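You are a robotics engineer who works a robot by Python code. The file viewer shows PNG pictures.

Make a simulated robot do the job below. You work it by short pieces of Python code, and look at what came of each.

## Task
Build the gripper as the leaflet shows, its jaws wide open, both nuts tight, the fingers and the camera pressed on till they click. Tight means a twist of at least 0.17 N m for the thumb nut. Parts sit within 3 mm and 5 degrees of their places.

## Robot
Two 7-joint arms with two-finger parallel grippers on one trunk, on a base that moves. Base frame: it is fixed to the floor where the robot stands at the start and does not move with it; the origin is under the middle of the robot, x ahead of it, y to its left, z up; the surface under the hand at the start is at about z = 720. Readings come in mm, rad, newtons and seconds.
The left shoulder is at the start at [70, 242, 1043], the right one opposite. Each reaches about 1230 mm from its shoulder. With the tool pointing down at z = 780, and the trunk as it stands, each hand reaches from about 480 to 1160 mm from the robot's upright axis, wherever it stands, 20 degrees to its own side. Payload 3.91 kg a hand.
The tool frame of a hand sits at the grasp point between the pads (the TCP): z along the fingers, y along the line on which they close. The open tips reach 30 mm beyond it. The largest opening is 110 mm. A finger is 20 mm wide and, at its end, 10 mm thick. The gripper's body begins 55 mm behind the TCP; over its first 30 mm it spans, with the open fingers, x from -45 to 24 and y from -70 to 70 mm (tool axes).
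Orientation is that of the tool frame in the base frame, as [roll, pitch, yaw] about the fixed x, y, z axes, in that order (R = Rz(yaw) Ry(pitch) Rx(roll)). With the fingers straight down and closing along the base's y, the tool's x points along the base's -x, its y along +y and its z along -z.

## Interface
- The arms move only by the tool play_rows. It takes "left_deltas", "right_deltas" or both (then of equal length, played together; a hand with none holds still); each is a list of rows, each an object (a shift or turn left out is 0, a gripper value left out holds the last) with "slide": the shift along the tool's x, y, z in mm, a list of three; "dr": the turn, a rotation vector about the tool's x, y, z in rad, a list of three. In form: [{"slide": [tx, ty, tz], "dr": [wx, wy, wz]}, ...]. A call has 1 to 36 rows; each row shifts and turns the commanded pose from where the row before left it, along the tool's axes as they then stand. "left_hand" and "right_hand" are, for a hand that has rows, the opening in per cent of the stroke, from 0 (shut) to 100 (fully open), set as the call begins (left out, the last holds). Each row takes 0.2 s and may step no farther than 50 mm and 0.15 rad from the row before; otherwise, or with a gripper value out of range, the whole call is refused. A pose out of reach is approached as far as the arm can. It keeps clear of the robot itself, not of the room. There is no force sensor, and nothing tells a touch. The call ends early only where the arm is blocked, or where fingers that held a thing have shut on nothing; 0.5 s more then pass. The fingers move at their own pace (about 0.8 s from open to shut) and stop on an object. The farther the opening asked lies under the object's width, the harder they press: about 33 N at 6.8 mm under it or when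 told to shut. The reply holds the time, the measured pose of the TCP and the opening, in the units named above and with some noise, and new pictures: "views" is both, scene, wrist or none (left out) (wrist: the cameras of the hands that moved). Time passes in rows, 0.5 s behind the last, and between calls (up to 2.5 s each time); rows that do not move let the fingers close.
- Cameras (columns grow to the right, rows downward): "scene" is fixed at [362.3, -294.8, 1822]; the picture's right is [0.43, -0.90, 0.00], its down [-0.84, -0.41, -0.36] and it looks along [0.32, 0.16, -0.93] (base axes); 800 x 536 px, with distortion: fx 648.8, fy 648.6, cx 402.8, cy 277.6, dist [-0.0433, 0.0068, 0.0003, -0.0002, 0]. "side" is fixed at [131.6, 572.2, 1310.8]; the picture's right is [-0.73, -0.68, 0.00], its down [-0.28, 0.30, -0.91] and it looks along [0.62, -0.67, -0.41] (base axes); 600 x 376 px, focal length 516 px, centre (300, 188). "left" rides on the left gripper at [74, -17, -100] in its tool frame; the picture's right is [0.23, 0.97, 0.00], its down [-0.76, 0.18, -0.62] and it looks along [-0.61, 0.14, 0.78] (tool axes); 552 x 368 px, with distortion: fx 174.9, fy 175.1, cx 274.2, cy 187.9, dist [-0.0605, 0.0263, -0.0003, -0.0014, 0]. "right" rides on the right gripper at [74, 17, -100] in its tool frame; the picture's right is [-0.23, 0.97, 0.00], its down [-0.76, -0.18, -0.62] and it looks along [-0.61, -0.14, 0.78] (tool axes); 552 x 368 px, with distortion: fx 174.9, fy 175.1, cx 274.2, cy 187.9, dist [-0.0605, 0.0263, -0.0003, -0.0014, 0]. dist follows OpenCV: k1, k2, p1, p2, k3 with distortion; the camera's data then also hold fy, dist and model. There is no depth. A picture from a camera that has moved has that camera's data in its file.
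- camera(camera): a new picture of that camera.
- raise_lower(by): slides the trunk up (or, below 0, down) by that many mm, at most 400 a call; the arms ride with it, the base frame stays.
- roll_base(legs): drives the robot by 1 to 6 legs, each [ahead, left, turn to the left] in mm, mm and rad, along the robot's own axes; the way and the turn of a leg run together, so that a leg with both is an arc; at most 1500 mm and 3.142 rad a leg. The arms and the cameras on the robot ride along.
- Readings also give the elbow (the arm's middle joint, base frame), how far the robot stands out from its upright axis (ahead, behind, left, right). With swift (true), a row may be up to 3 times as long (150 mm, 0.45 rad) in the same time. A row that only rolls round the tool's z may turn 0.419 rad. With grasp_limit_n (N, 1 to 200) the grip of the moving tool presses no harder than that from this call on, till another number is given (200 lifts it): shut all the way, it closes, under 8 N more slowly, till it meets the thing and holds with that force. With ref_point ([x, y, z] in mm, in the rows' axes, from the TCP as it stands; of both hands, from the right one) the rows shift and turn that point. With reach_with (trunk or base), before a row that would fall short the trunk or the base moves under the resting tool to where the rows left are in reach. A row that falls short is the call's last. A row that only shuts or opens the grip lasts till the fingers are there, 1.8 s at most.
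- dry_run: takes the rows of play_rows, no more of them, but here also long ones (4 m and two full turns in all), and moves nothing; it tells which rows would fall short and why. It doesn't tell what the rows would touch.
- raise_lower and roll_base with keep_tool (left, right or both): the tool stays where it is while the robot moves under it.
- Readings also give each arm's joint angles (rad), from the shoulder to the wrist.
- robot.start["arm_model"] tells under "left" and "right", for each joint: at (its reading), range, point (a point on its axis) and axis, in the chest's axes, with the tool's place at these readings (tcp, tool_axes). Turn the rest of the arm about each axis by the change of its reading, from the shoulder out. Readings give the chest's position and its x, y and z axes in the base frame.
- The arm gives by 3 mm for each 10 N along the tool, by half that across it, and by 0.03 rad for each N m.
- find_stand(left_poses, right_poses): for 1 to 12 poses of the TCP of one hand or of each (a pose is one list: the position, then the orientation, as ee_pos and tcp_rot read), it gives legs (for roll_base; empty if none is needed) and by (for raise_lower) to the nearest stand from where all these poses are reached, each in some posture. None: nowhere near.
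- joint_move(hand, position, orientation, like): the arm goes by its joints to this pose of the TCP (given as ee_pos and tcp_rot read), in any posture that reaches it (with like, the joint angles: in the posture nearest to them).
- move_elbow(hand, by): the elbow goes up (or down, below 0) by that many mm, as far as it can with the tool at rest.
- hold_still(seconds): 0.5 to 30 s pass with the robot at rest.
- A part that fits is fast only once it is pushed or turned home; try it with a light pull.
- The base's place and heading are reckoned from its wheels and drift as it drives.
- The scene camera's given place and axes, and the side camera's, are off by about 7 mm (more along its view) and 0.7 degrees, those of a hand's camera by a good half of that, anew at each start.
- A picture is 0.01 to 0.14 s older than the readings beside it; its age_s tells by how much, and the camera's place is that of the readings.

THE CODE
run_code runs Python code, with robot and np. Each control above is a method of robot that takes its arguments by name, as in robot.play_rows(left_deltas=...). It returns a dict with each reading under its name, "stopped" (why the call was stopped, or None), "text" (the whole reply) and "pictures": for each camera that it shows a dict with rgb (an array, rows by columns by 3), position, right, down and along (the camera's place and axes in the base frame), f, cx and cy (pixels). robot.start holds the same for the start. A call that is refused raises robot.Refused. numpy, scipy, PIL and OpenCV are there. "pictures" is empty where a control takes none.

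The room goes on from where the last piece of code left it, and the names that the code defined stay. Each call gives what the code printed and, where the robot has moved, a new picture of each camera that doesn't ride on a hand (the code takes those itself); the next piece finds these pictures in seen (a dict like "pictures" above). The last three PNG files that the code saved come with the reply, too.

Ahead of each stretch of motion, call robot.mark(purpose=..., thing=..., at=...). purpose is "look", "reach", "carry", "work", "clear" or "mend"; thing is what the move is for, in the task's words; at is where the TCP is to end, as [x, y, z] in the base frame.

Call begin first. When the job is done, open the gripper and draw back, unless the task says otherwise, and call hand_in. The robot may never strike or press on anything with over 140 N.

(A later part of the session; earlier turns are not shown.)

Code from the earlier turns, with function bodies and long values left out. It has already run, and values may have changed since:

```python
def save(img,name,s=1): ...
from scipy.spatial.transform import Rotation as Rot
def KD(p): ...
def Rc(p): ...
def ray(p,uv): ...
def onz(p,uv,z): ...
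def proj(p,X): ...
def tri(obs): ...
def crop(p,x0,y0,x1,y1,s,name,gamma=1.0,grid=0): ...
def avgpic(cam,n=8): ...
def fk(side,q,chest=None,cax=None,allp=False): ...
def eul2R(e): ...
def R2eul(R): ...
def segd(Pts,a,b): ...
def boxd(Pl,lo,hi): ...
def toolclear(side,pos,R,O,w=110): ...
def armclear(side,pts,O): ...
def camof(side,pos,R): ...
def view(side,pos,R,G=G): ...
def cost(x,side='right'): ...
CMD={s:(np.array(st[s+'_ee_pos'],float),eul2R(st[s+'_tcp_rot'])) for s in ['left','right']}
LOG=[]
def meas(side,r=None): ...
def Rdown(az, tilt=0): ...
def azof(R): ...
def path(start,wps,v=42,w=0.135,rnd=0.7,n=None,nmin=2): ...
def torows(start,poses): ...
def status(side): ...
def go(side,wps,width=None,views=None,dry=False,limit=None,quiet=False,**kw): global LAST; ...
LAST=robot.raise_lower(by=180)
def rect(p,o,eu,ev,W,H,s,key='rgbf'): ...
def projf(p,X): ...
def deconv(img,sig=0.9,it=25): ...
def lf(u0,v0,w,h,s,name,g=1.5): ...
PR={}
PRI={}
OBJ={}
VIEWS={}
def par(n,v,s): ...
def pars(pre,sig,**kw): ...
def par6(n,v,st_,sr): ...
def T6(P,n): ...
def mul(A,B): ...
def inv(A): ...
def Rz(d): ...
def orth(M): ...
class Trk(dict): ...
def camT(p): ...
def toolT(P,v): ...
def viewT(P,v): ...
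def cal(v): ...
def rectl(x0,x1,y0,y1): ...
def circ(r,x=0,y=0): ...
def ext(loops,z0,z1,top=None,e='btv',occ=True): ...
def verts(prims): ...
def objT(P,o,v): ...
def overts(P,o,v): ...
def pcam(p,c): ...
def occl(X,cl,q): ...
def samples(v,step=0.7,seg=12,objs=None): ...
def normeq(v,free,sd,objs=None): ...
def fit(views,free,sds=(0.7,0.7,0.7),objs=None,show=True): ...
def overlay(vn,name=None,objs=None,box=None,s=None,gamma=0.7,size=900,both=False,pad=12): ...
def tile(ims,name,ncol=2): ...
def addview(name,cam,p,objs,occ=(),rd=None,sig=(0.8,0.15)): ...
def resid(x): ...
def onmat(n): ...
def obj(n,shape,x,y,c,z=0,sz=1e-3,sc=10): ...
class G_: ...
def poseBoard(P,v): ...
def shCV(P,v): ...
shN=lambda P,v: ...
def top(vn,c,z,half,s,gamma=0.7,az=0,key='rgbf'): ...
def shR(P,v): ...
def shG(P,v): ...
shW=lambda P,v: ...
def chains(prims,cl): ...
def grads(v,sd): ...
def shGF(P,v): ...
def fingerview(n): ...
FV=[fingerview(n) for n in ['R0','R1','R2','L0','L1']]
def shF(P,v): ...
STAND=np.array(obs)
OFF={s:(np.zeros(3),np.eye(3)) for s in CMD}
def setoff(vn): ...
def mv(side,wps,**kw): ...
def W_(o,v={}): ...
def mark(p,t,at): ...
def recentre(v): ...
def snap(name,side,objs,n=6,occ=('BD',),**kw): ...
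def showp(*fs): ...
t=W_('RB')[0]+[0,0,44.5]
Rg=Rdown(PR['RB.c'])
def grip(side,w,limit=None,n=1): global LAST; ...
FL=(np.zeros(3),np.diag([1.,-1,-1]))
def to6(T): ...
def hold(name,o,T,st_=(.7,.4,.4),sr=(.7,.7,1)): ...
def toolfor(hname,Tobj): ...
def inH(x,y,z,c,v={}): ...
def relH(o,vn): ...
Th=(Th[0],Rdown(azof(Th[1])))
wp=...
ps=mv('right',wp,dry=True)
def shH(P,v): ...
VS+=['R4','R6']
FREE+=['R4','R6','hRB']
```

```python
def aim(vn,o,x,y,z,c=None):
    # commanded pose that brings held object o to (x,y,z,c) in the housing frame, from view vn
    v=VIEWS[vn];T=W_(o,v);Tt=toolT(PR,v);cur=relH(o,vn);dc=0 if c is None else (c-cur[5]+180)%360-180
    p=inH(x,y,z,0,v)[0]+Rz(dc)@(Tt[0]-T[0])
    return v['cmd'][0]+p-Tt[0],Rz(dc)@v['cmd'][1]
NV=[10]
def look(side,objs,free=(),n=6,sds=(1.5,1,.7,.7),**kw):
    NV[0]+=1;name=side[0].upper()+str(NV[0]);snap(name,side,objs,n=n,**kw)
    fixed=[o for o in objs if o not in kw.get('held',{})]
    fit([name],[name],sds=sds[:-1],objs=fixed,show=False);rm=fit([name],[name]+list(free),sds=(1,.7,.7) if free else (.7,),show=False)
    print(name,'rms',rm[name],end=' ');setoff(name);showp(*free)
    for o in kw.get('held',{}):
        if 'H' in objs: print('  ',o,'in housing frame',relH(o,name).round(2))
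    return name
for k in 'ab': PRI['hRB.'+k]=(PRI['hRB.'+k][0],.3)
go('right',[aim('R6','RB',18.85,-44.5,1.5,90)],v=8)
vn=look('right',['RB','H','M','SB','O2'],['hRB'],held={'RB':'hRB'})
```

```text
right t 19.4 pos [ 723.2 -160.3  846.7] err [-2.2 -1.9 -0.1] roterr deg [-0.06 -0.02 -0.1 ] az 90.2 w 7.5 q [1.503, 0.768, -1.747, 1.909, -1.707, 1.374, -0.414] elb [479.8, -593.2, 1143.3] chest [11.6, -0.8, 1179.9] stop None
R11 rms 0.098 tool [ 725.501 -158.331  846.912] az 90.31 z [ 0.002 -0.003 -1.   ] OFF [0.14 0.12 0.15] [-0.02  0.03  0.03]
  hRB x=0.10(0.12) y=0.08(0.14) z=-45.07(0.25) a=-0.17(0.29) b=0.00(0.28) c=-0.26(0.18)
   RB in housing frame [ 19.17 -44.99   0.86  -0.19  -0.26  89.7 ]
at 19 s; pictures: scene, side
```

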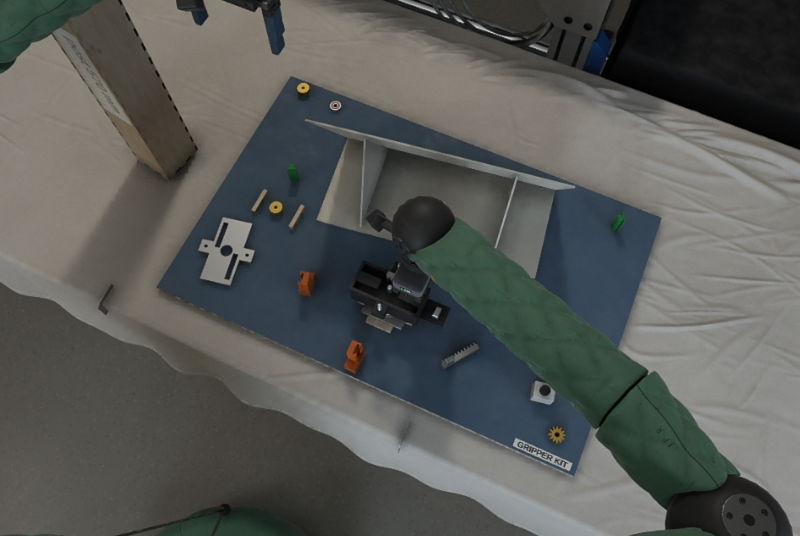

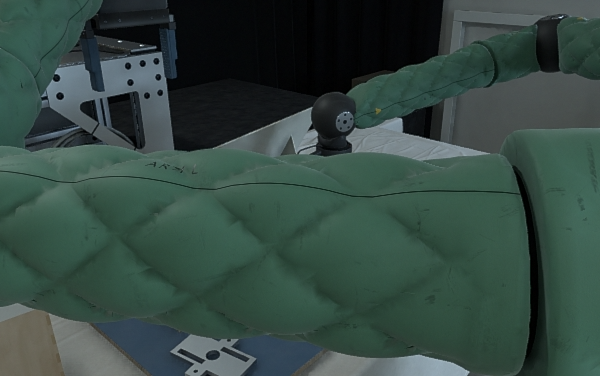

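```python
def rowsto(side,poses,width=None,limit=None,quiet=False):
    global LAST
    a={side+'_deltas':torows(CMD[side],poses)}
    if width is not None: a[side+'_hand']=width/1.1
    if limit: a['grasp_limit_n']=limit
    LAST=robot.play_rows(**a);CMD[side]=poses[-1];LOG.append(LAST)
    if not quiet: status(side)
    if LAST['stopped']: print(LAST['text']); raise RuntimeError('stopped')
rowsto('right',[aim(vn,'RB',18.85,-44.4,z,89.9) for z in (0.8,0,-1.5,-3)])
vn=look('right',['RB','H','M','SB','O2'],['hRB'],held={'RB':'hRB'})
overlay(vn,'a.png',objs=['RB','H'],both=True,size=900,gamma=.5)
```

```text
right t 20.5 pos [ 723.6 -158.   844.3] err [-1.4 -0.1  1.4] roterr deg [-0.06 -0.03 -0.29] az 90.2 w 7.5 q [1.497, 0.764, -1.749, 1.908, -1.712, 1.372, -0.412] elb [486.8, -591.7, 1143.1] chest [11.6, -0.8, 1179.9] stop None
R12 rms 0.099 tool [ 725.054 -157.468  844.143] az 90.33 z [ 0.002 -0.004 -1.   ] OFF [0.01 0.39 1.24] [-0.03 -0.   -0.15]
  hRB x=0.10(0.12) y=0.05(0.14) z=-45.08(0.25) a=-0.17(0.29) b=0.00(0.28) c=-0.24(0.18)
   RB in housing frame [ 18.77 -44.14  -1.91  -0.21  -0.29  89.76]
at 21 s; pictures: scene, side, a.png
```

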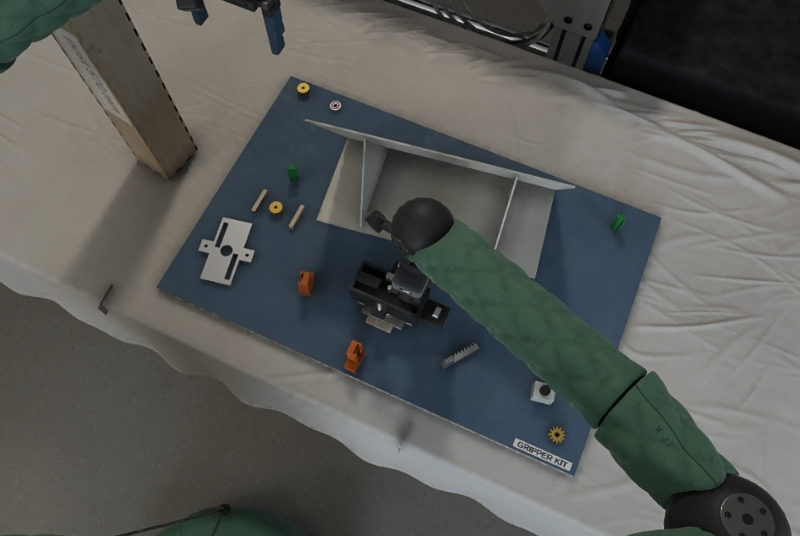

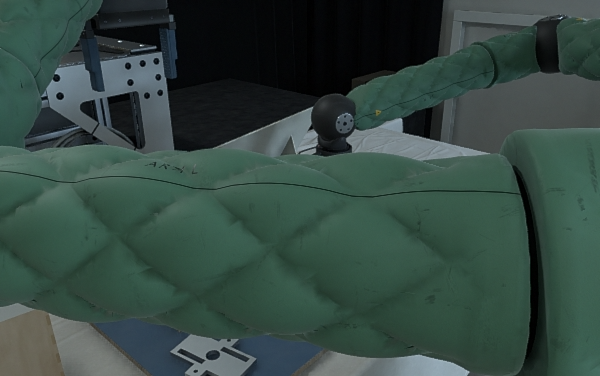

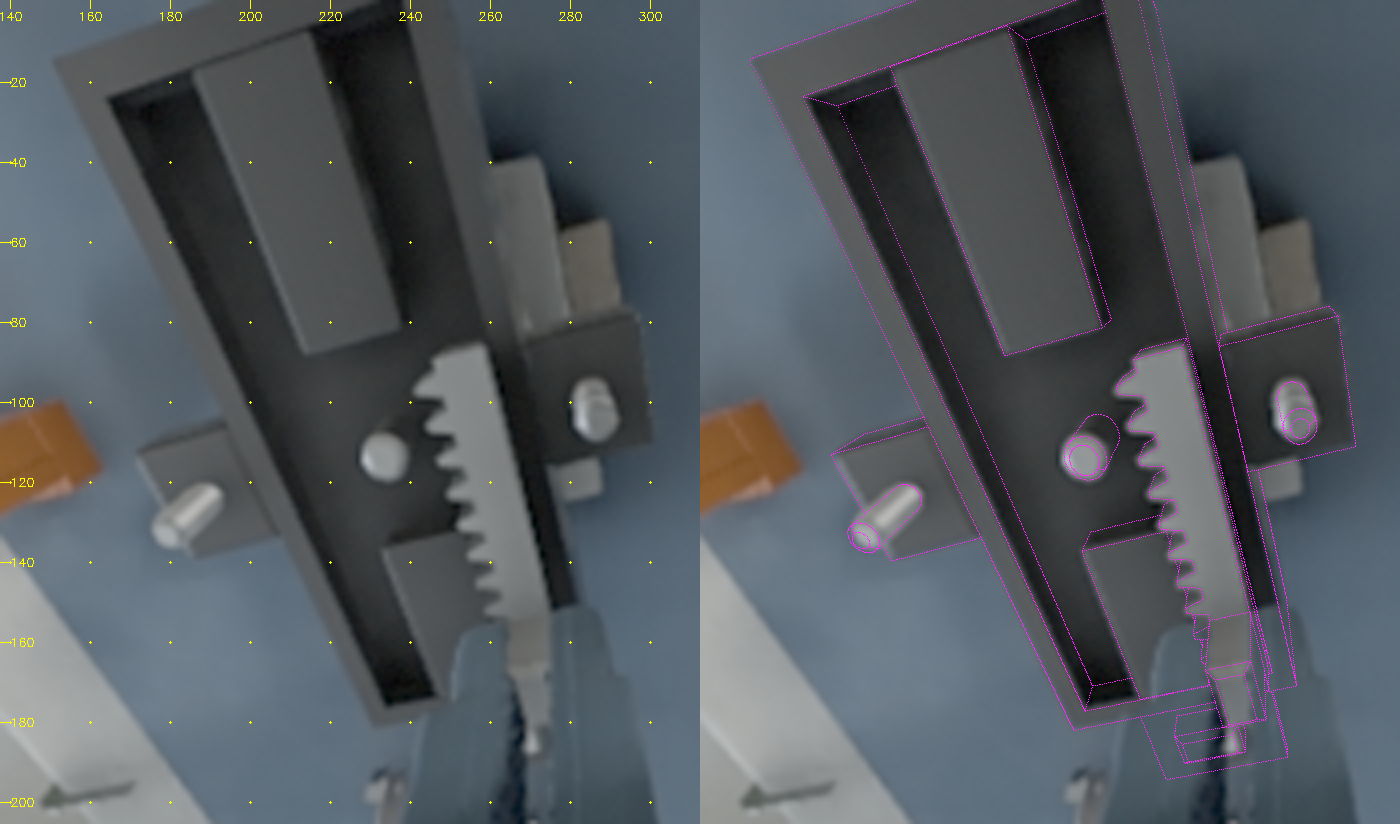

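```python
rowsto('right',[aim(vn,'RB',18.9,-44.7,z,89.85) for z in (-4,-7,-10,-11.5)])
vn=look('right',['RB','H','M','SB','O2'],['hRB'],held={'RB':'hRB'})
```

```text
right t 21.6 pos [ 724.7 -159.6  835. ] err [-0.5 -1.2  1.7] roterr deg [ 0.06 -0.08  0.3 ] az 90.9 w 7.5 q [1.489, 0.764, -1.752, 1.902, -1.721, 1.363, -0.422] elb [481.8, -590.2, 1141.4] chest [11.6, -0.8, 1179.9] stop None
R13 rms 0.1 tool [ 725.848 -158.05   835.384] az 90.83 z [ 0.001 -0.004 -1.   ] OFF [0.67 0.37 2.08] [-0.04  0.08  0.26]
  hRB x=0.08(0.12) y=0.07(0.14) z=-45.07(0.24) a=-0.19(0.29) b=0.02(0.28) c=-0.20(0.18)
   RB in housing frame [ 19.49 -44.75 -10.66  -0.23  -0.24  90.29]
at 22 s; pictures: scene, side
```

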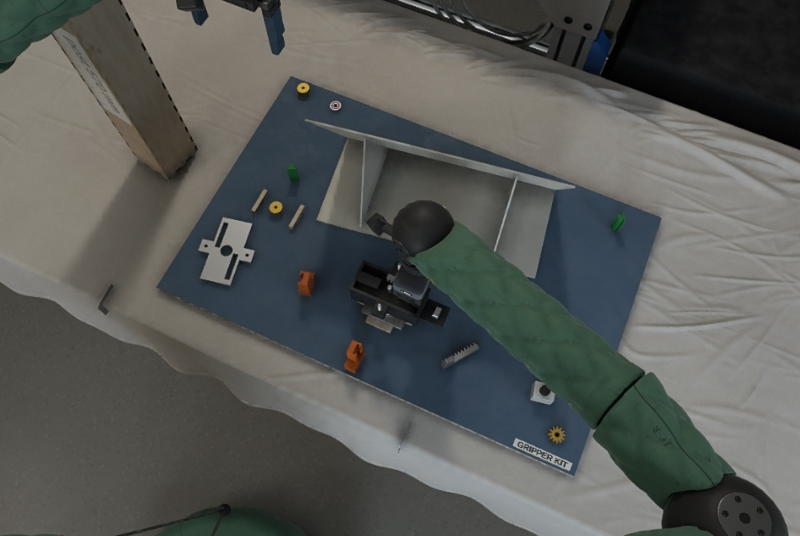

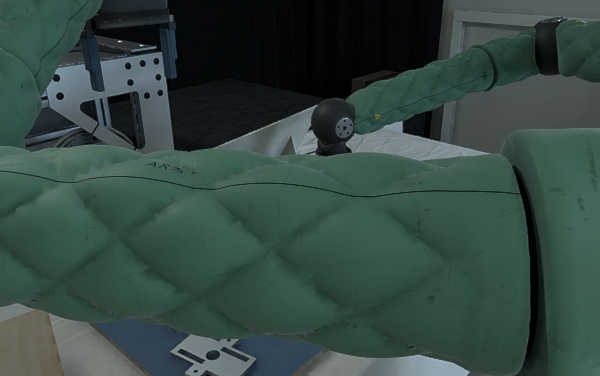

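```python
x=relH('RB',vn);par6('pRB',[19.2,x[1],-10.7,0,0,90.1],[.7,1,.5],[1e-3,1e-3,.7]);ON={'RB':'pRB'}
p0=CMD['right'][0]+OFF['right'][0];mark('clear','rack',p0+[0,0,35]);grip('right',28)
t=W_('RA')[0]+[0,0,44.5];Rg=Rdown(PR['RA.c']);OFF['right']=(np.array([0,0,1.]),np.eye(3))
mark('reach','rack',t)
mv('right',[(p0+[0,0,32],Rdown(90.5),20),([700,-190,880],Rdown(40)),(t+[0,0,75],Rg),(t+[0,0,28],Rg,28)])
vn=look('right',['RA','H','RB','M','SB','C','G'],['pRB'],on=ON,sds=(2,1.5,1,.7,.7))
fit([vn],[vn],objs=['RA']);setoff(vn);print(t)
overlay(vn,'a.png',box=(0,0,552,240),s=3)
```

```text
right t 22.2 pos [ 723.4 -159.3  835.3] err [-1.8 -0.9  2. ] roterr deg [0.06 0.03 0.19] az 90.8 w 27.9 q [1.487, 0.763, -1.752, 1.901, -1.721, 1.361, -0.424] elb [481.8, -590.2, 1141.4] chest [11.6, -0.8, 1179.9] stop None
right t 27.1 pos [ 643.6 -254.4  802.8] err [-3.2 -1.8  1.1] roterr deg [-0.18  0.2   0.05] az -35.9 w 27.9 q [1.381, 0.988, -1.724, 2.073, -1.826, 1.353, 1.751] elb [390.6, -673.5, 1117.5] chest [12.3, -2.9, 1184.8] stop None
R14 rms 0.095 tool [ 646.849 -254.562  803.033] az -35.95 z [-0.006 -0.002 -1.   ] OFF [ 0.09 -1.93  1.37] [-0.11  0.34  0.02]
  pRB x=19.15(0.09) y=-44.76(0.39) z=-11.38(0.23) c=90.16(0.17)
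rms {'R14': 0.075} last step 0.01 R14.z
  R14 x=2.48(0.15) y=-1.10(0.16) z=0.78(0.32) a=-0.12(0.14) b=0.01(0.14) c=-0.06(0.10) w=27.90(1.00)
tool [ 646.553 -254.675  803.092] az -36.10 z [-0.003 -0.003 -1.   ] OFF [-0.2  -2.05  1.43] [-0.16  0.18 -0.13]
[ 646.756 -252.63   774.663]
at 27 s; pictures: scene, side, a.png
```

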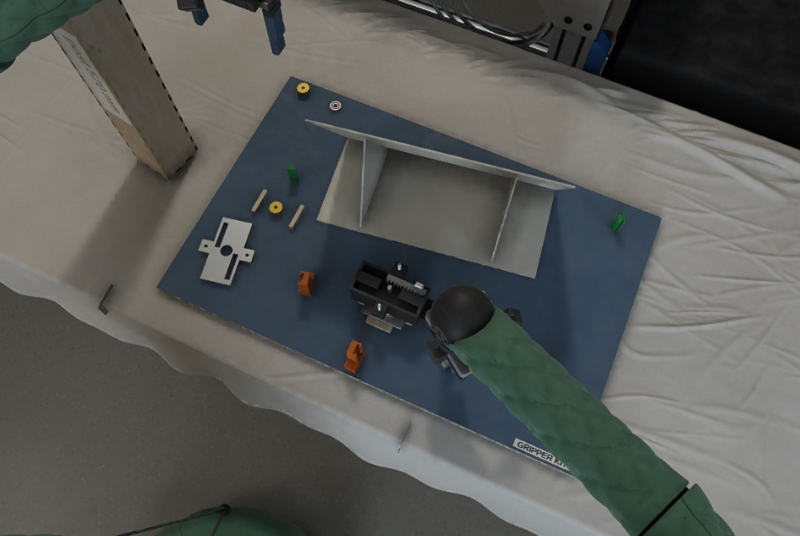

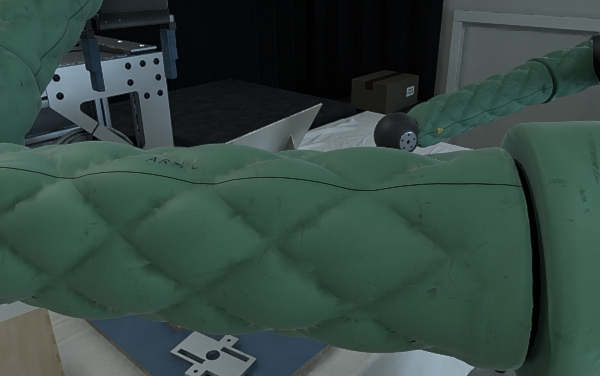

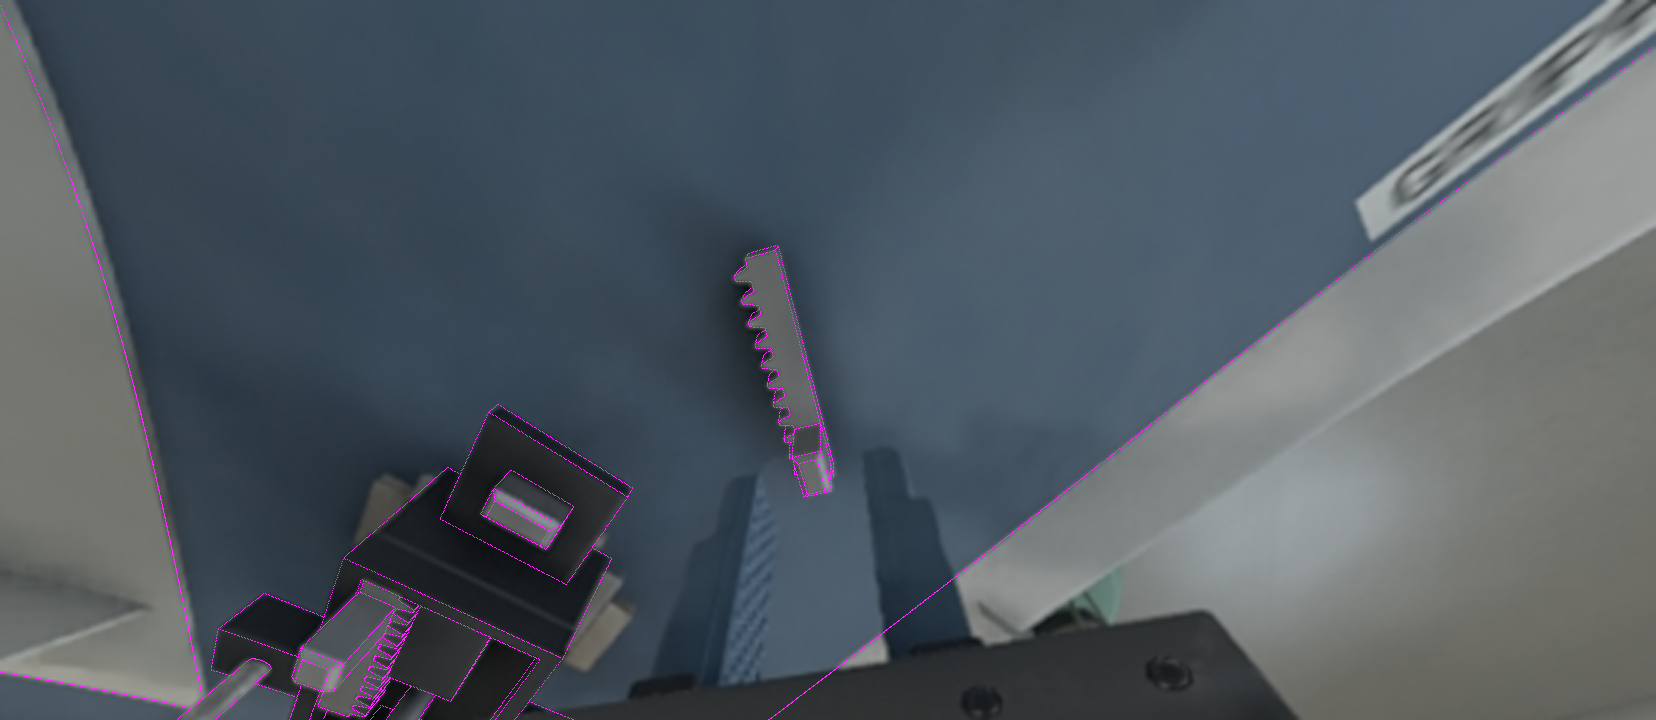

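```python
VS.append(vn);FREE+=[vn,'pRB']
mv('right',[(t,Rg)],v=20)
vn=look('right',['RA','H','RB','M','SB'],on=ON)
grip('right',0);hold('hRA','RA',toolT(PR,VIEWS[vn]),sr=(.3,.3,1));par('hRA.y',0.05,.4);par('hRA.c',-.2,1)
assert 6<LAST['right_gripper_width']<10
Th=toolfor('hRA',inH(-18.9,44.4,5,-90));Th=(Th[0],Rdown(azof(Th[1])))
mark('carry','rack',Th[0]-[0,0,16])
mv('right',[(t+[0,0,60],Rg,28),([660,-215,880],Rdown(-55)),(Th[0]+[0,-25,32],Th[1]),(Th[0]+[0,0,18],Th[1],25),(Th[0],Th[1],16)])
vn=look('right',['RA','RB','H','M','SB','O2'],['hRA','pRB'],held={'RA':'hRA'},on=ON,sds=(2,1.5,1,.7,.7))
overlay(vn,'a.png',objs=['RA','RB','H'],both=True,size=900,gamma=.5)
```

```text
right t 28.0 pos [ 645.3 -251.9  774.6] err [-1.7 -1.3  1.4] roterr deg [-0.08  0.04 -0.08] az -35.9 w 27.9 q [1.344, 0.976, -1.731, 2.051, -1.864, 1.318, 1.752] elb [394.9, -669.9, 1103.3] chest [12.4, -3.0, 1184.8] stop None
R15 rms 0.123 tool [ 647.59  -252.742  774.796] az -35.90 z [ 0.001  0.003 -1.   ] OFF [ 0.63 -2.16  1.56] [ 0.01  0.13 -0.06]
right t 28.8 pos [ 643.8 -250.8  775.5] err [-3.2 -0.2  2.3] roterr deg [-0.04  0.09 -0.08] az -35.9 w 7.7 q [1.342, 0.976, -1.731, 2.053, -1.864, 1.318, 1.752] elb [392.0, -670.9, 1104.0] chest [12.4, -3.1, 1184.8] stop None
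hRA [ -0.692  -0.526 -44.633  -0.164  -0.064  -0.07 ]
right t 31.8 pos [684.7 -69.9 849.1] err [-1.4 -2.1  0.1] roterr deg [0.06 0.23 0.02] az -89.4 w 7.6 q [1.398, 0.649, -1.63, 1.955, -1.77, 1.468, 2.88] elb [517.5, -538.1, 1102.2] chest [12.5, -2.4, 1184.6] stop None
R16 rms 0.103 tool [686.418 -70.801 850.2  ] az -89.38 z [-0.    -0.002 -1.   ] OFF [ 0.31 -3.    1.16] [-0.13  0.14  0.02]
  hRA x=-0.01(0.11) y=-0.01(0.16) z=-44.71(0.23) a=-0.14(0.29) b=-0.01(0.27) c=-0.24(0.20)
  pRB x=19.24(0.07) y=-44.94(0.04) z=-11.03(0.16) c=90.11(0.09)
   RA in housing frame [-19.41  42.72   4.52  -0.15   0.14 -89.96]
at 32 s; pictures: scene, side, a.png
```

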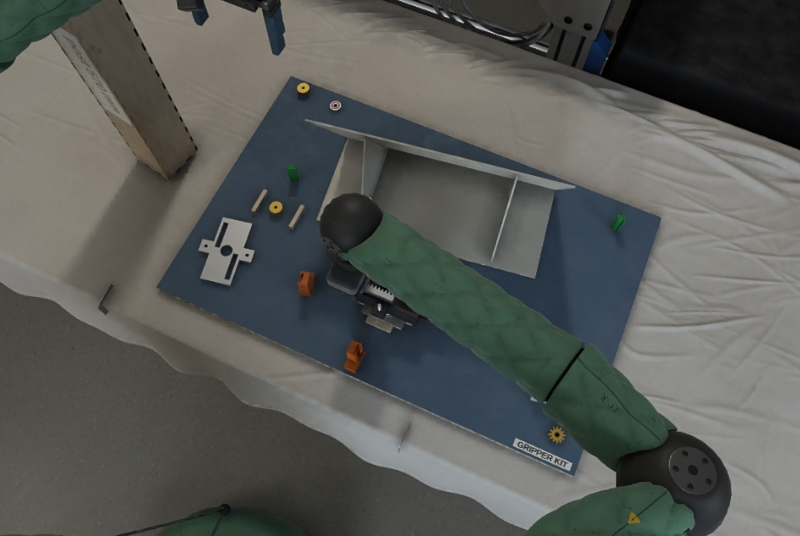

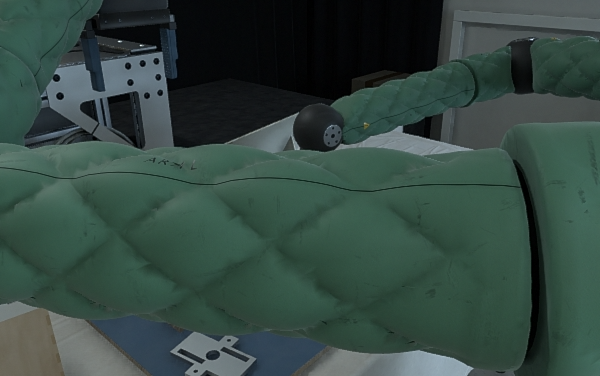

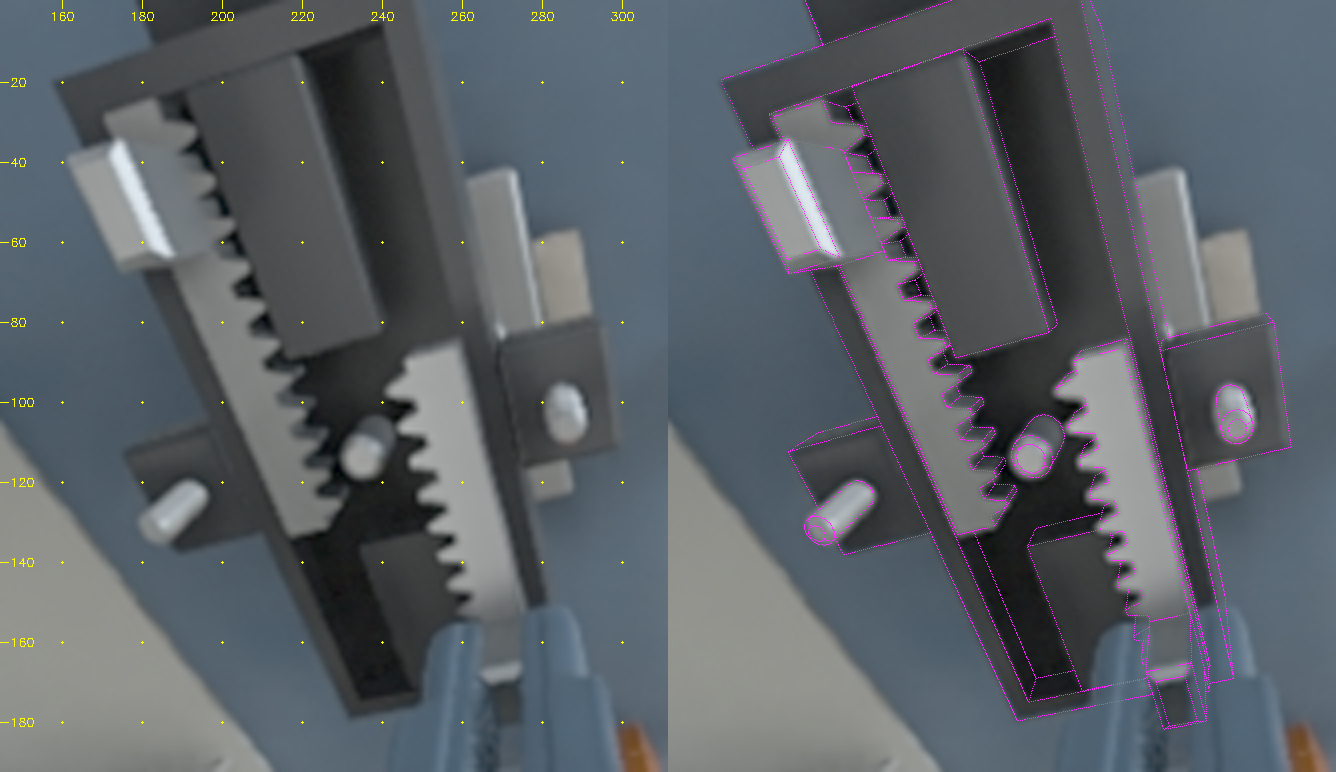

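```python
VS.append(vn);FREE+=[vn,'hRA']
rowsto('right',[aim(vn,'RA',-18.95,44.0,z,-90) for z in (3,1.5,0.5,-1,-2.8)])
vn=look('right',['RA','RB','H','M','SB','O2'],['hRA'],held={'RA':'hRA'},on=ON)
```

```text
right t 33.2 pos [686.3 -67.8 841.5] err [-0.3 -1.3 -0.2] roterr deg [0.06 0.23 0.06] az -89.4 w 7.6 q [1.389, 0.646, -1.634, 1.948, -1.778, 1.463, 2.88] elb [516.1, -539.7, 1099.6] chest [12.1, -0.5, 1183.2] stop None
R17 rms 0.103 tool [686.968 -69.122 842.982] az -89.36 z [ 0.001 -0.003 -1.   ] OFF [ 0.41 -2.6   1.26] [-0.16  0.09  0.08]
  hRA x=0.01(0.11) y=-0.03(0.15) z=-44.69(0.24) a=-0.14(0.29) b=-0.04(0.27) c=-0.22(0.19)
   RA in housing frame [-18.83  44.36  -2.68  -0.21   0.1  -89.91]
at 33 s; pictures: scene, side
```

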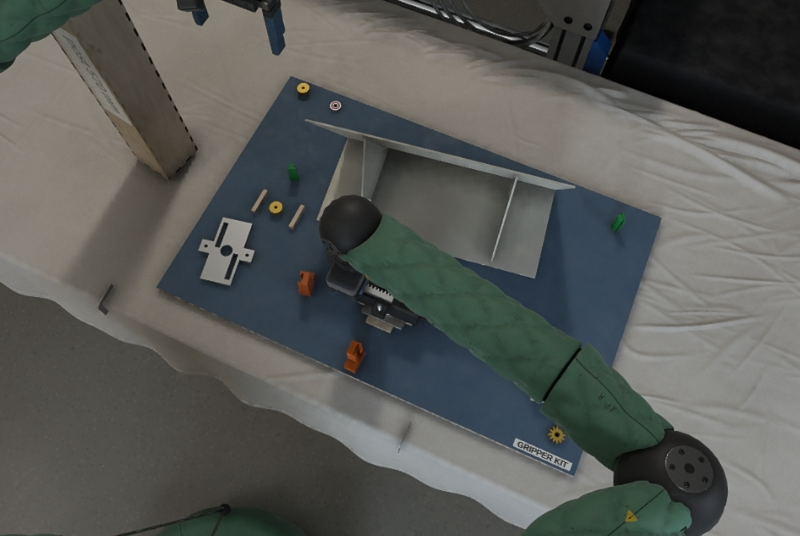

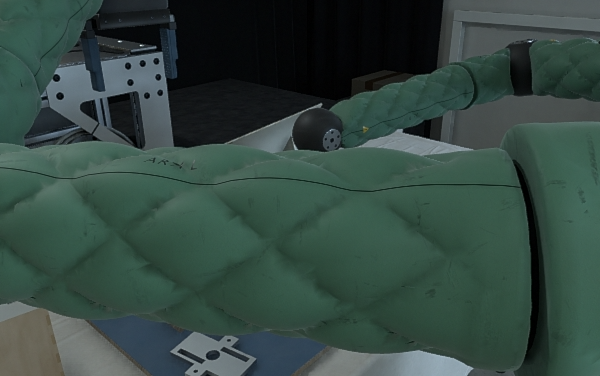

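```python
rowsto('right',[aim(vn,'RA',-19.05,44.85,z,-89.95) for z in (-5,-8,-10.3,-11.4)])
vn=look('right',['RA','RB','H','M','SB','O2'],['hRA','pRB'],held={'RA':'hRA'},on=ON)
x=relH('RA',vn)
if x[2]<-10.3:
    par6('pRA',[x[0],x[1],-11,0,0,-90],[.7,1,.5],[1e-3,1e-3,.7]);ON['RA']='pRA'
    p0=CMD['right'][0]+OFF['right'][0];mark('clear','rack',p0+[0,0,35]);grip('right',44)
    vn=look('right',['RA','RB','H','M','SB','O2'],['pRA','pRB'],on=ON)
    VS.append(vn);FREE+=[vn,'pRA'];FV.append(fingerview(vn))
    fit(VS+FV,FREE,sds=(.7,.7,.7),show=False);showp('right','mat','r','h','g','G','H','pRA','pRB');setoff(vn)
    overlay(vn,'a.png',objs=['RA','RB','H'],both=True,size=900,gamma=.5)
```

```text
right t 34.3 pos [685.7 -66.4 834.8] err [-0.6 -0.4  1.8] roterr deg [0.06 0.23 0.09] az -89.4 w 7.6 q [1.381, 0.642, -1.639, 1.944, -1.787, 1.457, 2.88] elb [514.8, -536.8, 1094.3] chest [12.1, -0.5, 1183.2] stop None
R18 rms 0.106 tool [686.841 -68.46  835.476] az -89.34 z [ 0.    -0.004 -1.   ] OFF [ 0.51 -2.43  2.47] [-0.23  0.13  0.14]
  hRA x=-0.01(0.11) y=-0.09(0.15) z=-44.74(0.23) a=-0.18(0.29) b=-0.01(0.27) c=-0.10(0.18)
  pRB x=19.25(0.06) y=-44.87(0.03) z=-11.03(0.12) c=90.09(0.08)
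   RA in housing frame [-19.04  44.98 -10.24  -0.25   0.18 -89.78]
at 34 s; pictures: scene, side
```

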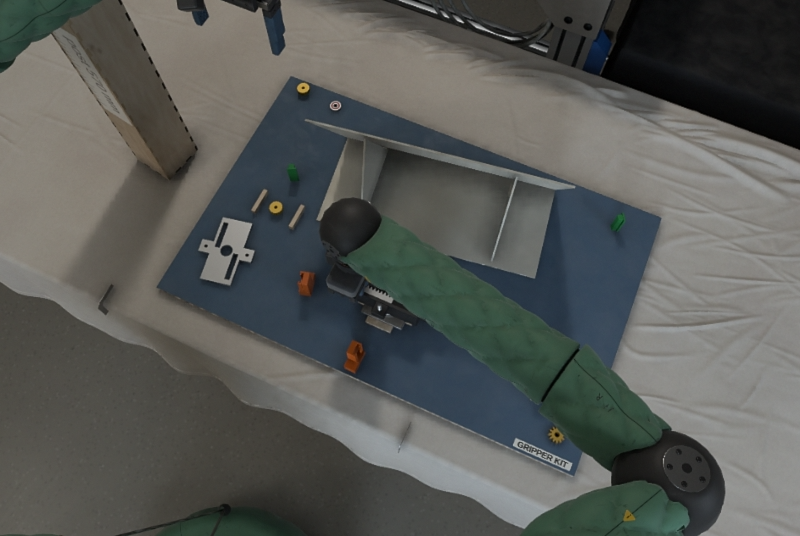

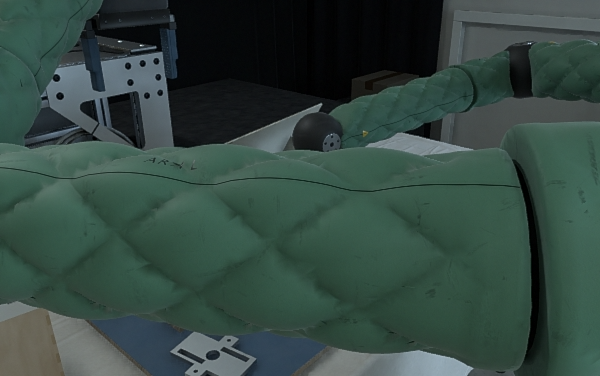

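```python
par6('pRA',[x[0],x[1],-10.7,0,0,-90],[.7,1,.5],[1e-3,1e-3,.7]);ON['RA']='pRA'
p0=CMD['right'][0]+OFF['right'][0];mark('clear','rack',p0+[0,0,35]);grip('right',44)
vn=look('right',['RA','RB','H','M','SB','O2'],['pRA','pRB'],on=ON)
VS.append(vn);FREE+=[vn,'pRA'];FV.append(fingerview(vn))
fit(VS+FV,FREE,sds=(.7,.7,.7),show=False);showp('right','mat','r','h','g','G','H','pRA','pRB','hRA','hRB');setoff(vn)
overlay(vn,'a.png',objs=['RA','RB','H'],both=True,size=900,gamma=.5)
```

```text
right t 35.1 pos [685.2 -66.6 834.4] err [-1.1 -0.6  1.4] roterr deg [0.06 0.23 0.09] az -89.4 w 43.8 q [1.381, 0.644, -1.639, 1.944, -1.787, 1.456, 2.878] elb [514.8, -536.8, 1094.3] chest [12.1, -0.5, 1183.2] stop None
R19 rms 0.104 tool [686.578 -68.383 834.844] az -89.33 z [-0.001 -0.004 -1.   ] OFF [ 0.25 -2.35  1.84] [-0.22  0.17  0.14]
  pRA x=-19.22(0.09) y=45.10(0.07) z=-11.03(0.18) c=-89.91(0.12)
  pRB x=19.29(0.06) y=-44.88(0.03) z=-10.94(0.12) c=90.05(0.08)
  right x=0.37(0.11) y=1.79(0.13) z=0.61(0.27) a=-0.22(0.04) b=-0.12(0.05) c=0.09(0.06)
  mat z0=729.83(0.43)
  r x0=-13.23(0.06) x1=58.37(0.07) yb=4.37(0.05) yr=4.37(0.04) yt=8.73(0.06) t0=-8.52(0.04) h=10.19(0.12) px=7.08(0.03) py=4.39(0.03) ph=31.61(0.12) wr=1.87(0.03) wt=0.55(0.04) ch=1.61(0.03) p=6.29(0.01)
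  h hx=28.99(0.03) hy=63.39(0.06) ix=23.85(0.03) iy=58.39(0.06) dp=10.67(0.43) bx=9.60(0.03) by=19.33(0.04) bz=-0.89(0.08) ey=11.81(0.04) ex=50.45(0.07) et=15.58(0.13) sx=40.21(0.06) sh=21.10(0.28) ah=7.18(0.18) kx=19.70(0.08) ky=106.24(0.19) kz=-25.99(0.22) ty=87.66(0.25) tx=8.96(0.10) tw=5.09(0.08) th=10.68(0.30) hb=47.16(0.20) sr=2.65(0.03) ar=3.99(0.08) ez=-0.90(0.10) ac=1.18(0.10) sc=0.87(0.23) tc=1.63(0.10)
  g ro=13.66(0.24) rr=9.30(0.27) h=9.64(0.30) ri=4.40(0.13) wr=1.57(0.29) wt=0.60(0.23)
  G x=607.41(0.40) y=-463.41(0.38) c=19.15(0.40)
  H x=705.34(0.31) y=-112.96(0.31) z=70.79(0.10) c=0.36(0.05)
  pRA x=-19.41(0.10) y=45.16(0.09) z=-10.82(0.21) c=-89.86(0.12)
  pRB x=19.27(0.04) y=-45.07(0.05) z=-11.11(0.12) c=90.17(0.07)
  hRA x=-0.13(0.15) y=0.06(0.17) z=-44.67(0.29) a=-0.16(0.29) b=-0.08(0.27) c=-0.25(0.21)
  hRB x=-0.04(0.15) y=0.10(0.15) z=-45.11(0.30) a=-0.19(0.29) b=-0.03(0.28) c=-0.23(0.18)
tool [685.61  -67.93  834.574] az -89.30 z [-0.    -0.003 -1.   ] OFF [-0.72 -1.9   1.57] [-0.18  0.15  0.17]
at 35 s; pictures: scene, side, a.png
```

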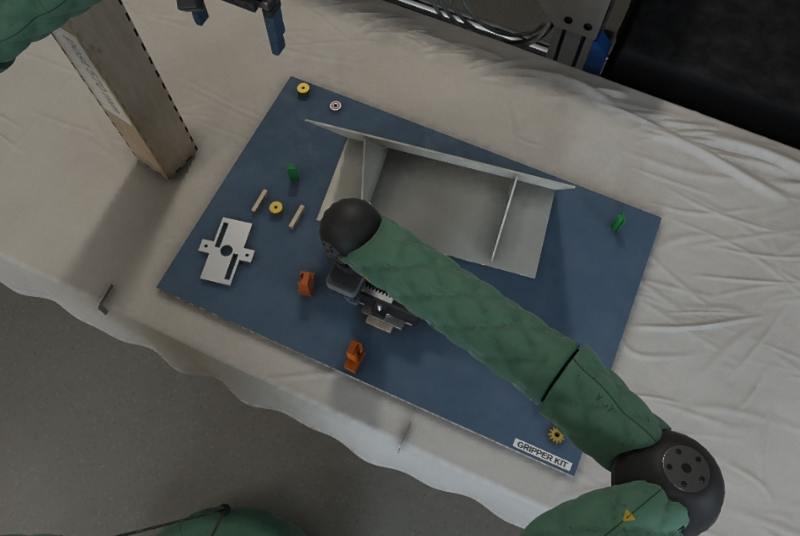

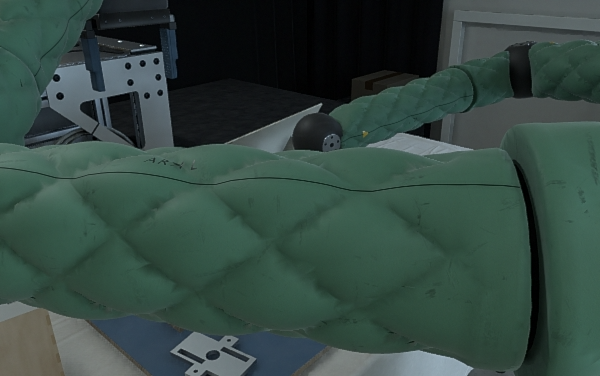

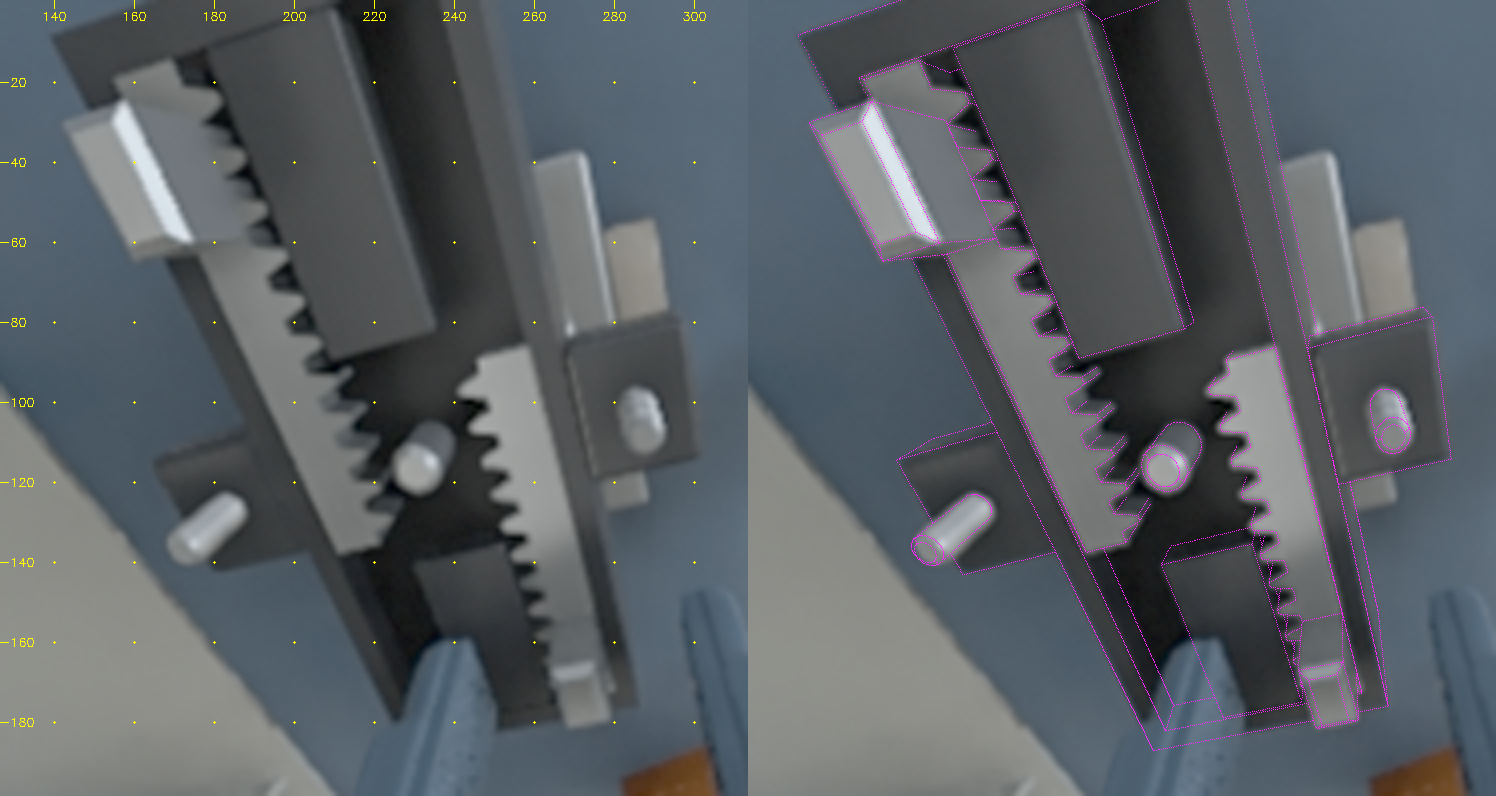

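```python
p0=CMD['right'][0]+OFF['right'][0]
t=W_('G')[0]+[0,0,34.5];Rg=Rdown(PR['G.c']-45)
mark('reach','pinion',t)
mv('right',[(p0+[0,0,36],Rdown(-89.5),20),([665,-170,880],Rdown(-72)),(t+[8,40,85],Rg),(t+[0,0,45],Rg,35),(t+[0,0,18],Rg,25)])
vn=look('right',['G','C','M','SB'],sds=(2,1.5,1,.7,.7))
VS.append(vn);FREE+=[vn]
fit(['S0','D0','R0','R1',vn],[vn,'G','g','C','c'],objs=['G','C','M','SB']);setoff(vn)
overlay(vn,'a.png',objs=['G'],both=True,size=700);overlay(vn,'b.png',objs=['C'],both=True,size=700)
```

```text
right t 38.7 pos [ 607.1 -464.4  782.4] err [-1.  -2.9  1.6] roterr deg [-0.1   0.24 -0.28] az -26.3 w 43.8 q [1.356, 1.328, -1.744, 2.042, -1.805, 1.251, 1.215] elb [228.5, -755.4, 1144.6] chest [11.0, -3.1, 1182.4] stop None
R20 rms 0.111 tool [ 607.884 -464.224  782.558] az -26.33 z [ 0.002  0.003 -1.   ] OFF [-0.24 -2.71  1.8 ] [-0.03  0.03 -0.31]
rms {'S0': 0.105, 'D0': 0.121, 'R0': 0.096, 'R1': 0.101, 'R20': 0.097} last step 0.02 C.c
  R20 x=0.21(0.09) y=-0.48(0.04) z=0.41(0.13) a=0.01(0.01) b=-0.10(0.08) c=0.07(0.03) w=43.80(1.00)
  G x=607.33(0.06) y=-463.44(0.05) z=0.00(0.00) a=-0.00(0.00) b=-0.00(0.00) c=19.05(0.17)
  g ro=13.48(0.10) rr=9.25(0.12) h=9.83(0.14) ri=4.41(0.07) wr=1.48(0.13) wt=0.85(0.11)
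  C x=661.77(0.06) y=-416.85(0.07) z=0.00(0.00) a=0.00(0.00) b=0.00(0.00) c=-78.94(0.16)
  c a=17.46(0.05) b=13.48(0.04) h=29.89(0.14) lr=9.03(0.05) lh=7.54(0.16)
tool [ 607.949 -464.242  782.638] az -26.38 z [-0.     0.003 -1.   ] OFF [-0.18 -2.73  1.88] [-0.03  0.16 -0.37]
at 39 s; pictures: scene, side, a.png, b.png
```

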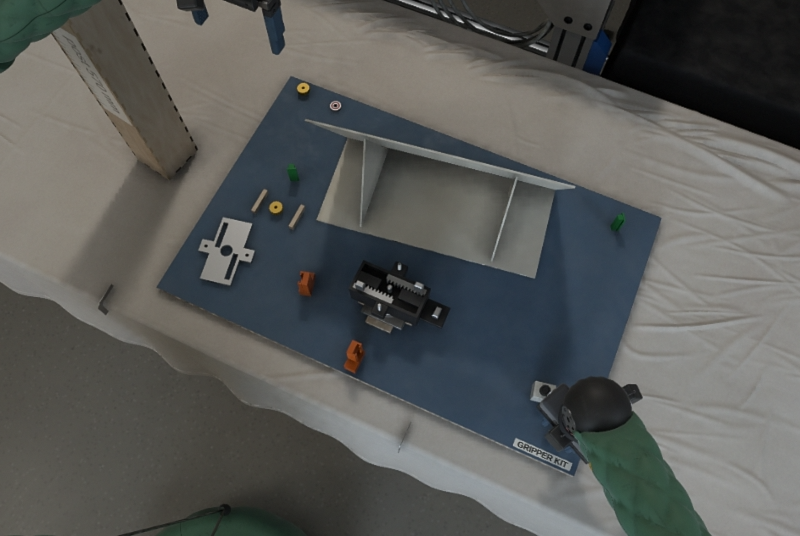

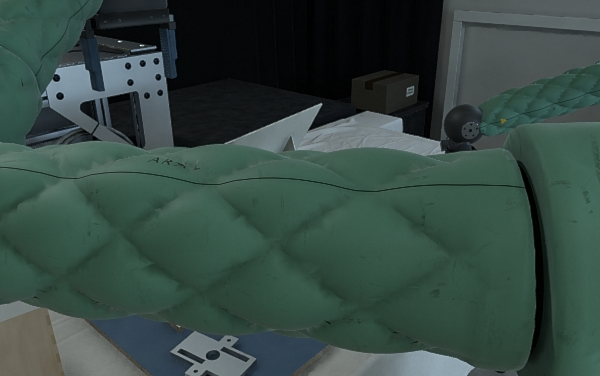

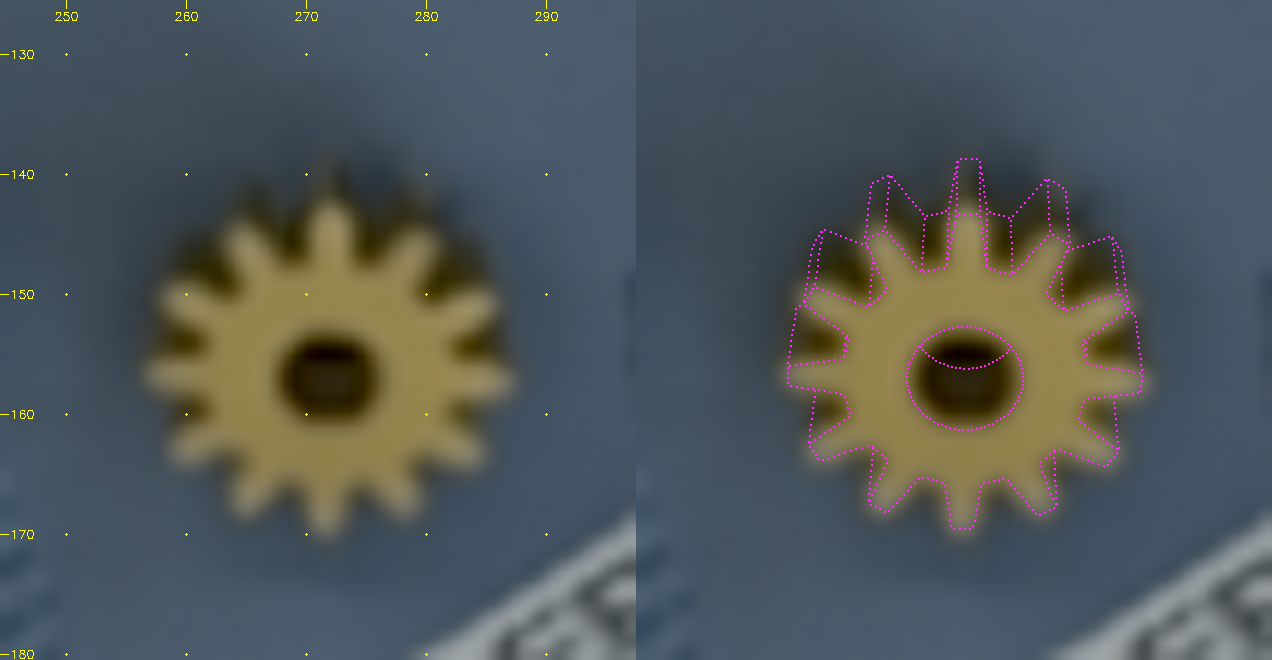

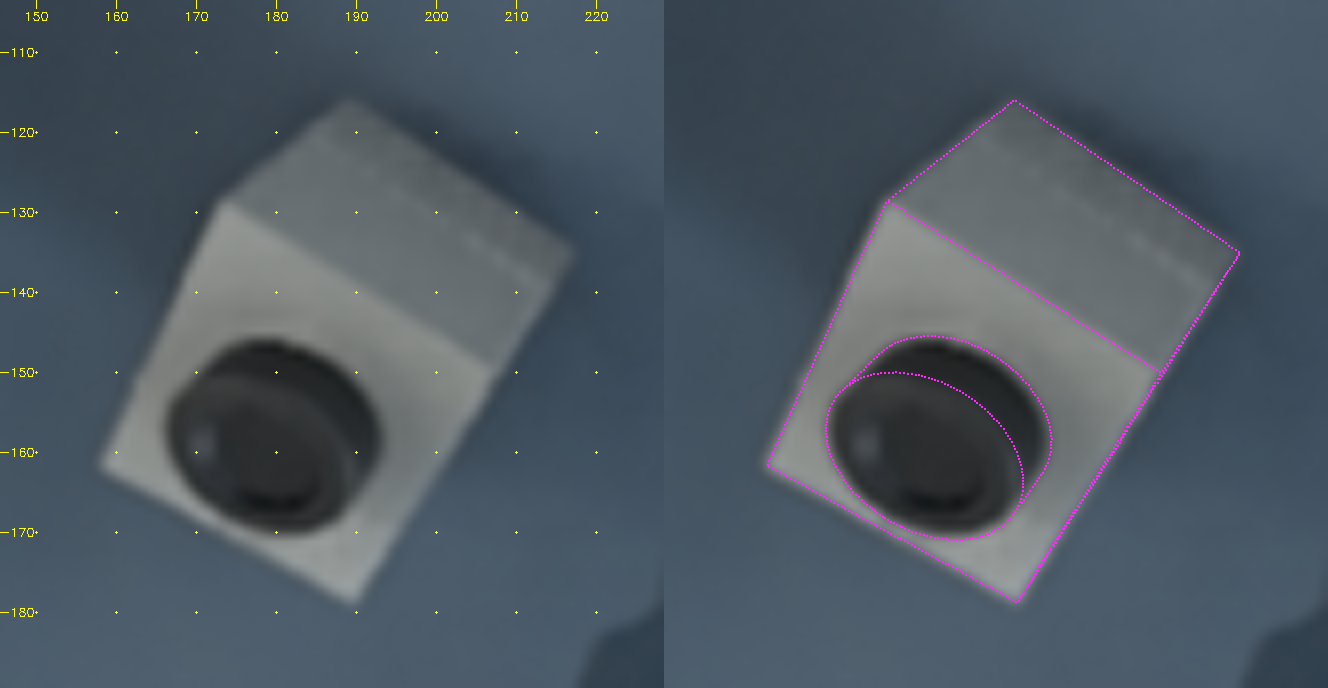

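```python
t=W_('G')[0]+[0,0,34.2];Rg=Rdown(PR['G.c']-45)
mv('right',[(t,Rg)],v=14)
vn=look('right',['G','C','M','SB'])
grip('right',0);hold('hG','G',toolT(PR,VIEWS[vn]),sr=(.5,.5,2));par('hG.y',0.05,.4)
assert 23<LAST['right_gripper_width']<29
vn=look('right',['G','C','M','SB'],['hG'],held={'G':'hG'});overlay(vn,'b.png',objs=['G'],both=True,size=600)
Th=toolfor('hG',inH(0,0,10.5,29.3));Th=(Th[0],Rdown(azof(Th[1])))
mark('carry','pinion',Th[0]-[0,0,15])
mv('right',[(t+[0,0,55],Rg,28),([660,-290,875],Rdown(-20)),(Th[0]+[0,-20,32],Th[1]),(Th[0]+[0,0,18],Th[1],25),(Th[0],Th[1],16)])
vn=look('right',['G','RA','RB','H','M','SB','O2','O1'],['hG'],held={'G':'hG'},on=ON,sds=(2,1.5,1,.7,.7))
overlay(vn,'a.png',objs=['G','RA','RB','H'],both=True,size=1200,gamma=.5)
```

```text
right t 39.7 pos [ 607.6 -463.   765.5] err [ 0.1 -2.3  3.4] roterr deg [ 0.12  0.27 -0.14] az -25.7 w 43.8 q [1.33, 1.318, -1.751, 2.028, -1.822, 1.225, 1.21] elb [234.9, -759.0, 1136.1] chest [11.1, -3.1, 1182.4] stop None
R21 rms 0.102 tool [ 607.649 -463.51   764.419] az -25.86 z [-0.001  0.003 -1.   ] OFF [ 0.14 -2.81  2.27] [ 0.16  0.22 -0.27]
right t 40.6 pos [ 606.1 -463.3  764.2] err [-1.4 -2.6  2.1] roterr deg [-0.14  0.27 -0.26] az -25.8 w 25.8 q [1.33, 1.316, -1.751, 2.03, -1.826, 1.229, 1.213] elb [235.8, -757.0, 1136.9] chest [11.0, -3.1, 1182.4] stop None
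hG [ -0.23   -0.157 -34.592  -0.142  -0.142  44.901]
R22 rms 0.105 tool [ 607.322 -462.769  765.065] az -25.85 z [-0. -0. -1.] OFF [-0.19 -2.06  2.92] [-0.05  0.18 -0.27]
  hG x=1.17(0.22) y=0.15(0.10) z=-34.74(0.33) a=-0.01(0.42) b=-0.08(0.38) c=44.91(0.22)
right t 43.9 pos [ 702.8 -112.7  842.4] err [-1.6 -2.  -0.5] roterr deg [0.11 0.19 0.03] az -15.0 w 25.8 q [1.428, 0.71, -1.672, 1.936, -1.751, 1.422, 1.506] elb [500.0, -566.5, 1116.8] chest [12.9, -2.3, 1185.3] stop None
R23 rms 0.099 tool [ 705.335 -112.246  843.705] az -15.14 z [-0.003  0.006 -1.   ] OFF [ 0.92 -1.5   0.76] [ 0.27  0.36 -0.15]
  hG x=1.04(0.22) y=0.14(0.11) z=-34.88(0.34) a=-0.10(0.43) b=0.08(0.41) c=45.02(0.30)
   G in housing frame [ 0.93  0.76  8.2   0.25  0.28 29.52]
at 44 s; pictures: scene, side, b.png
```

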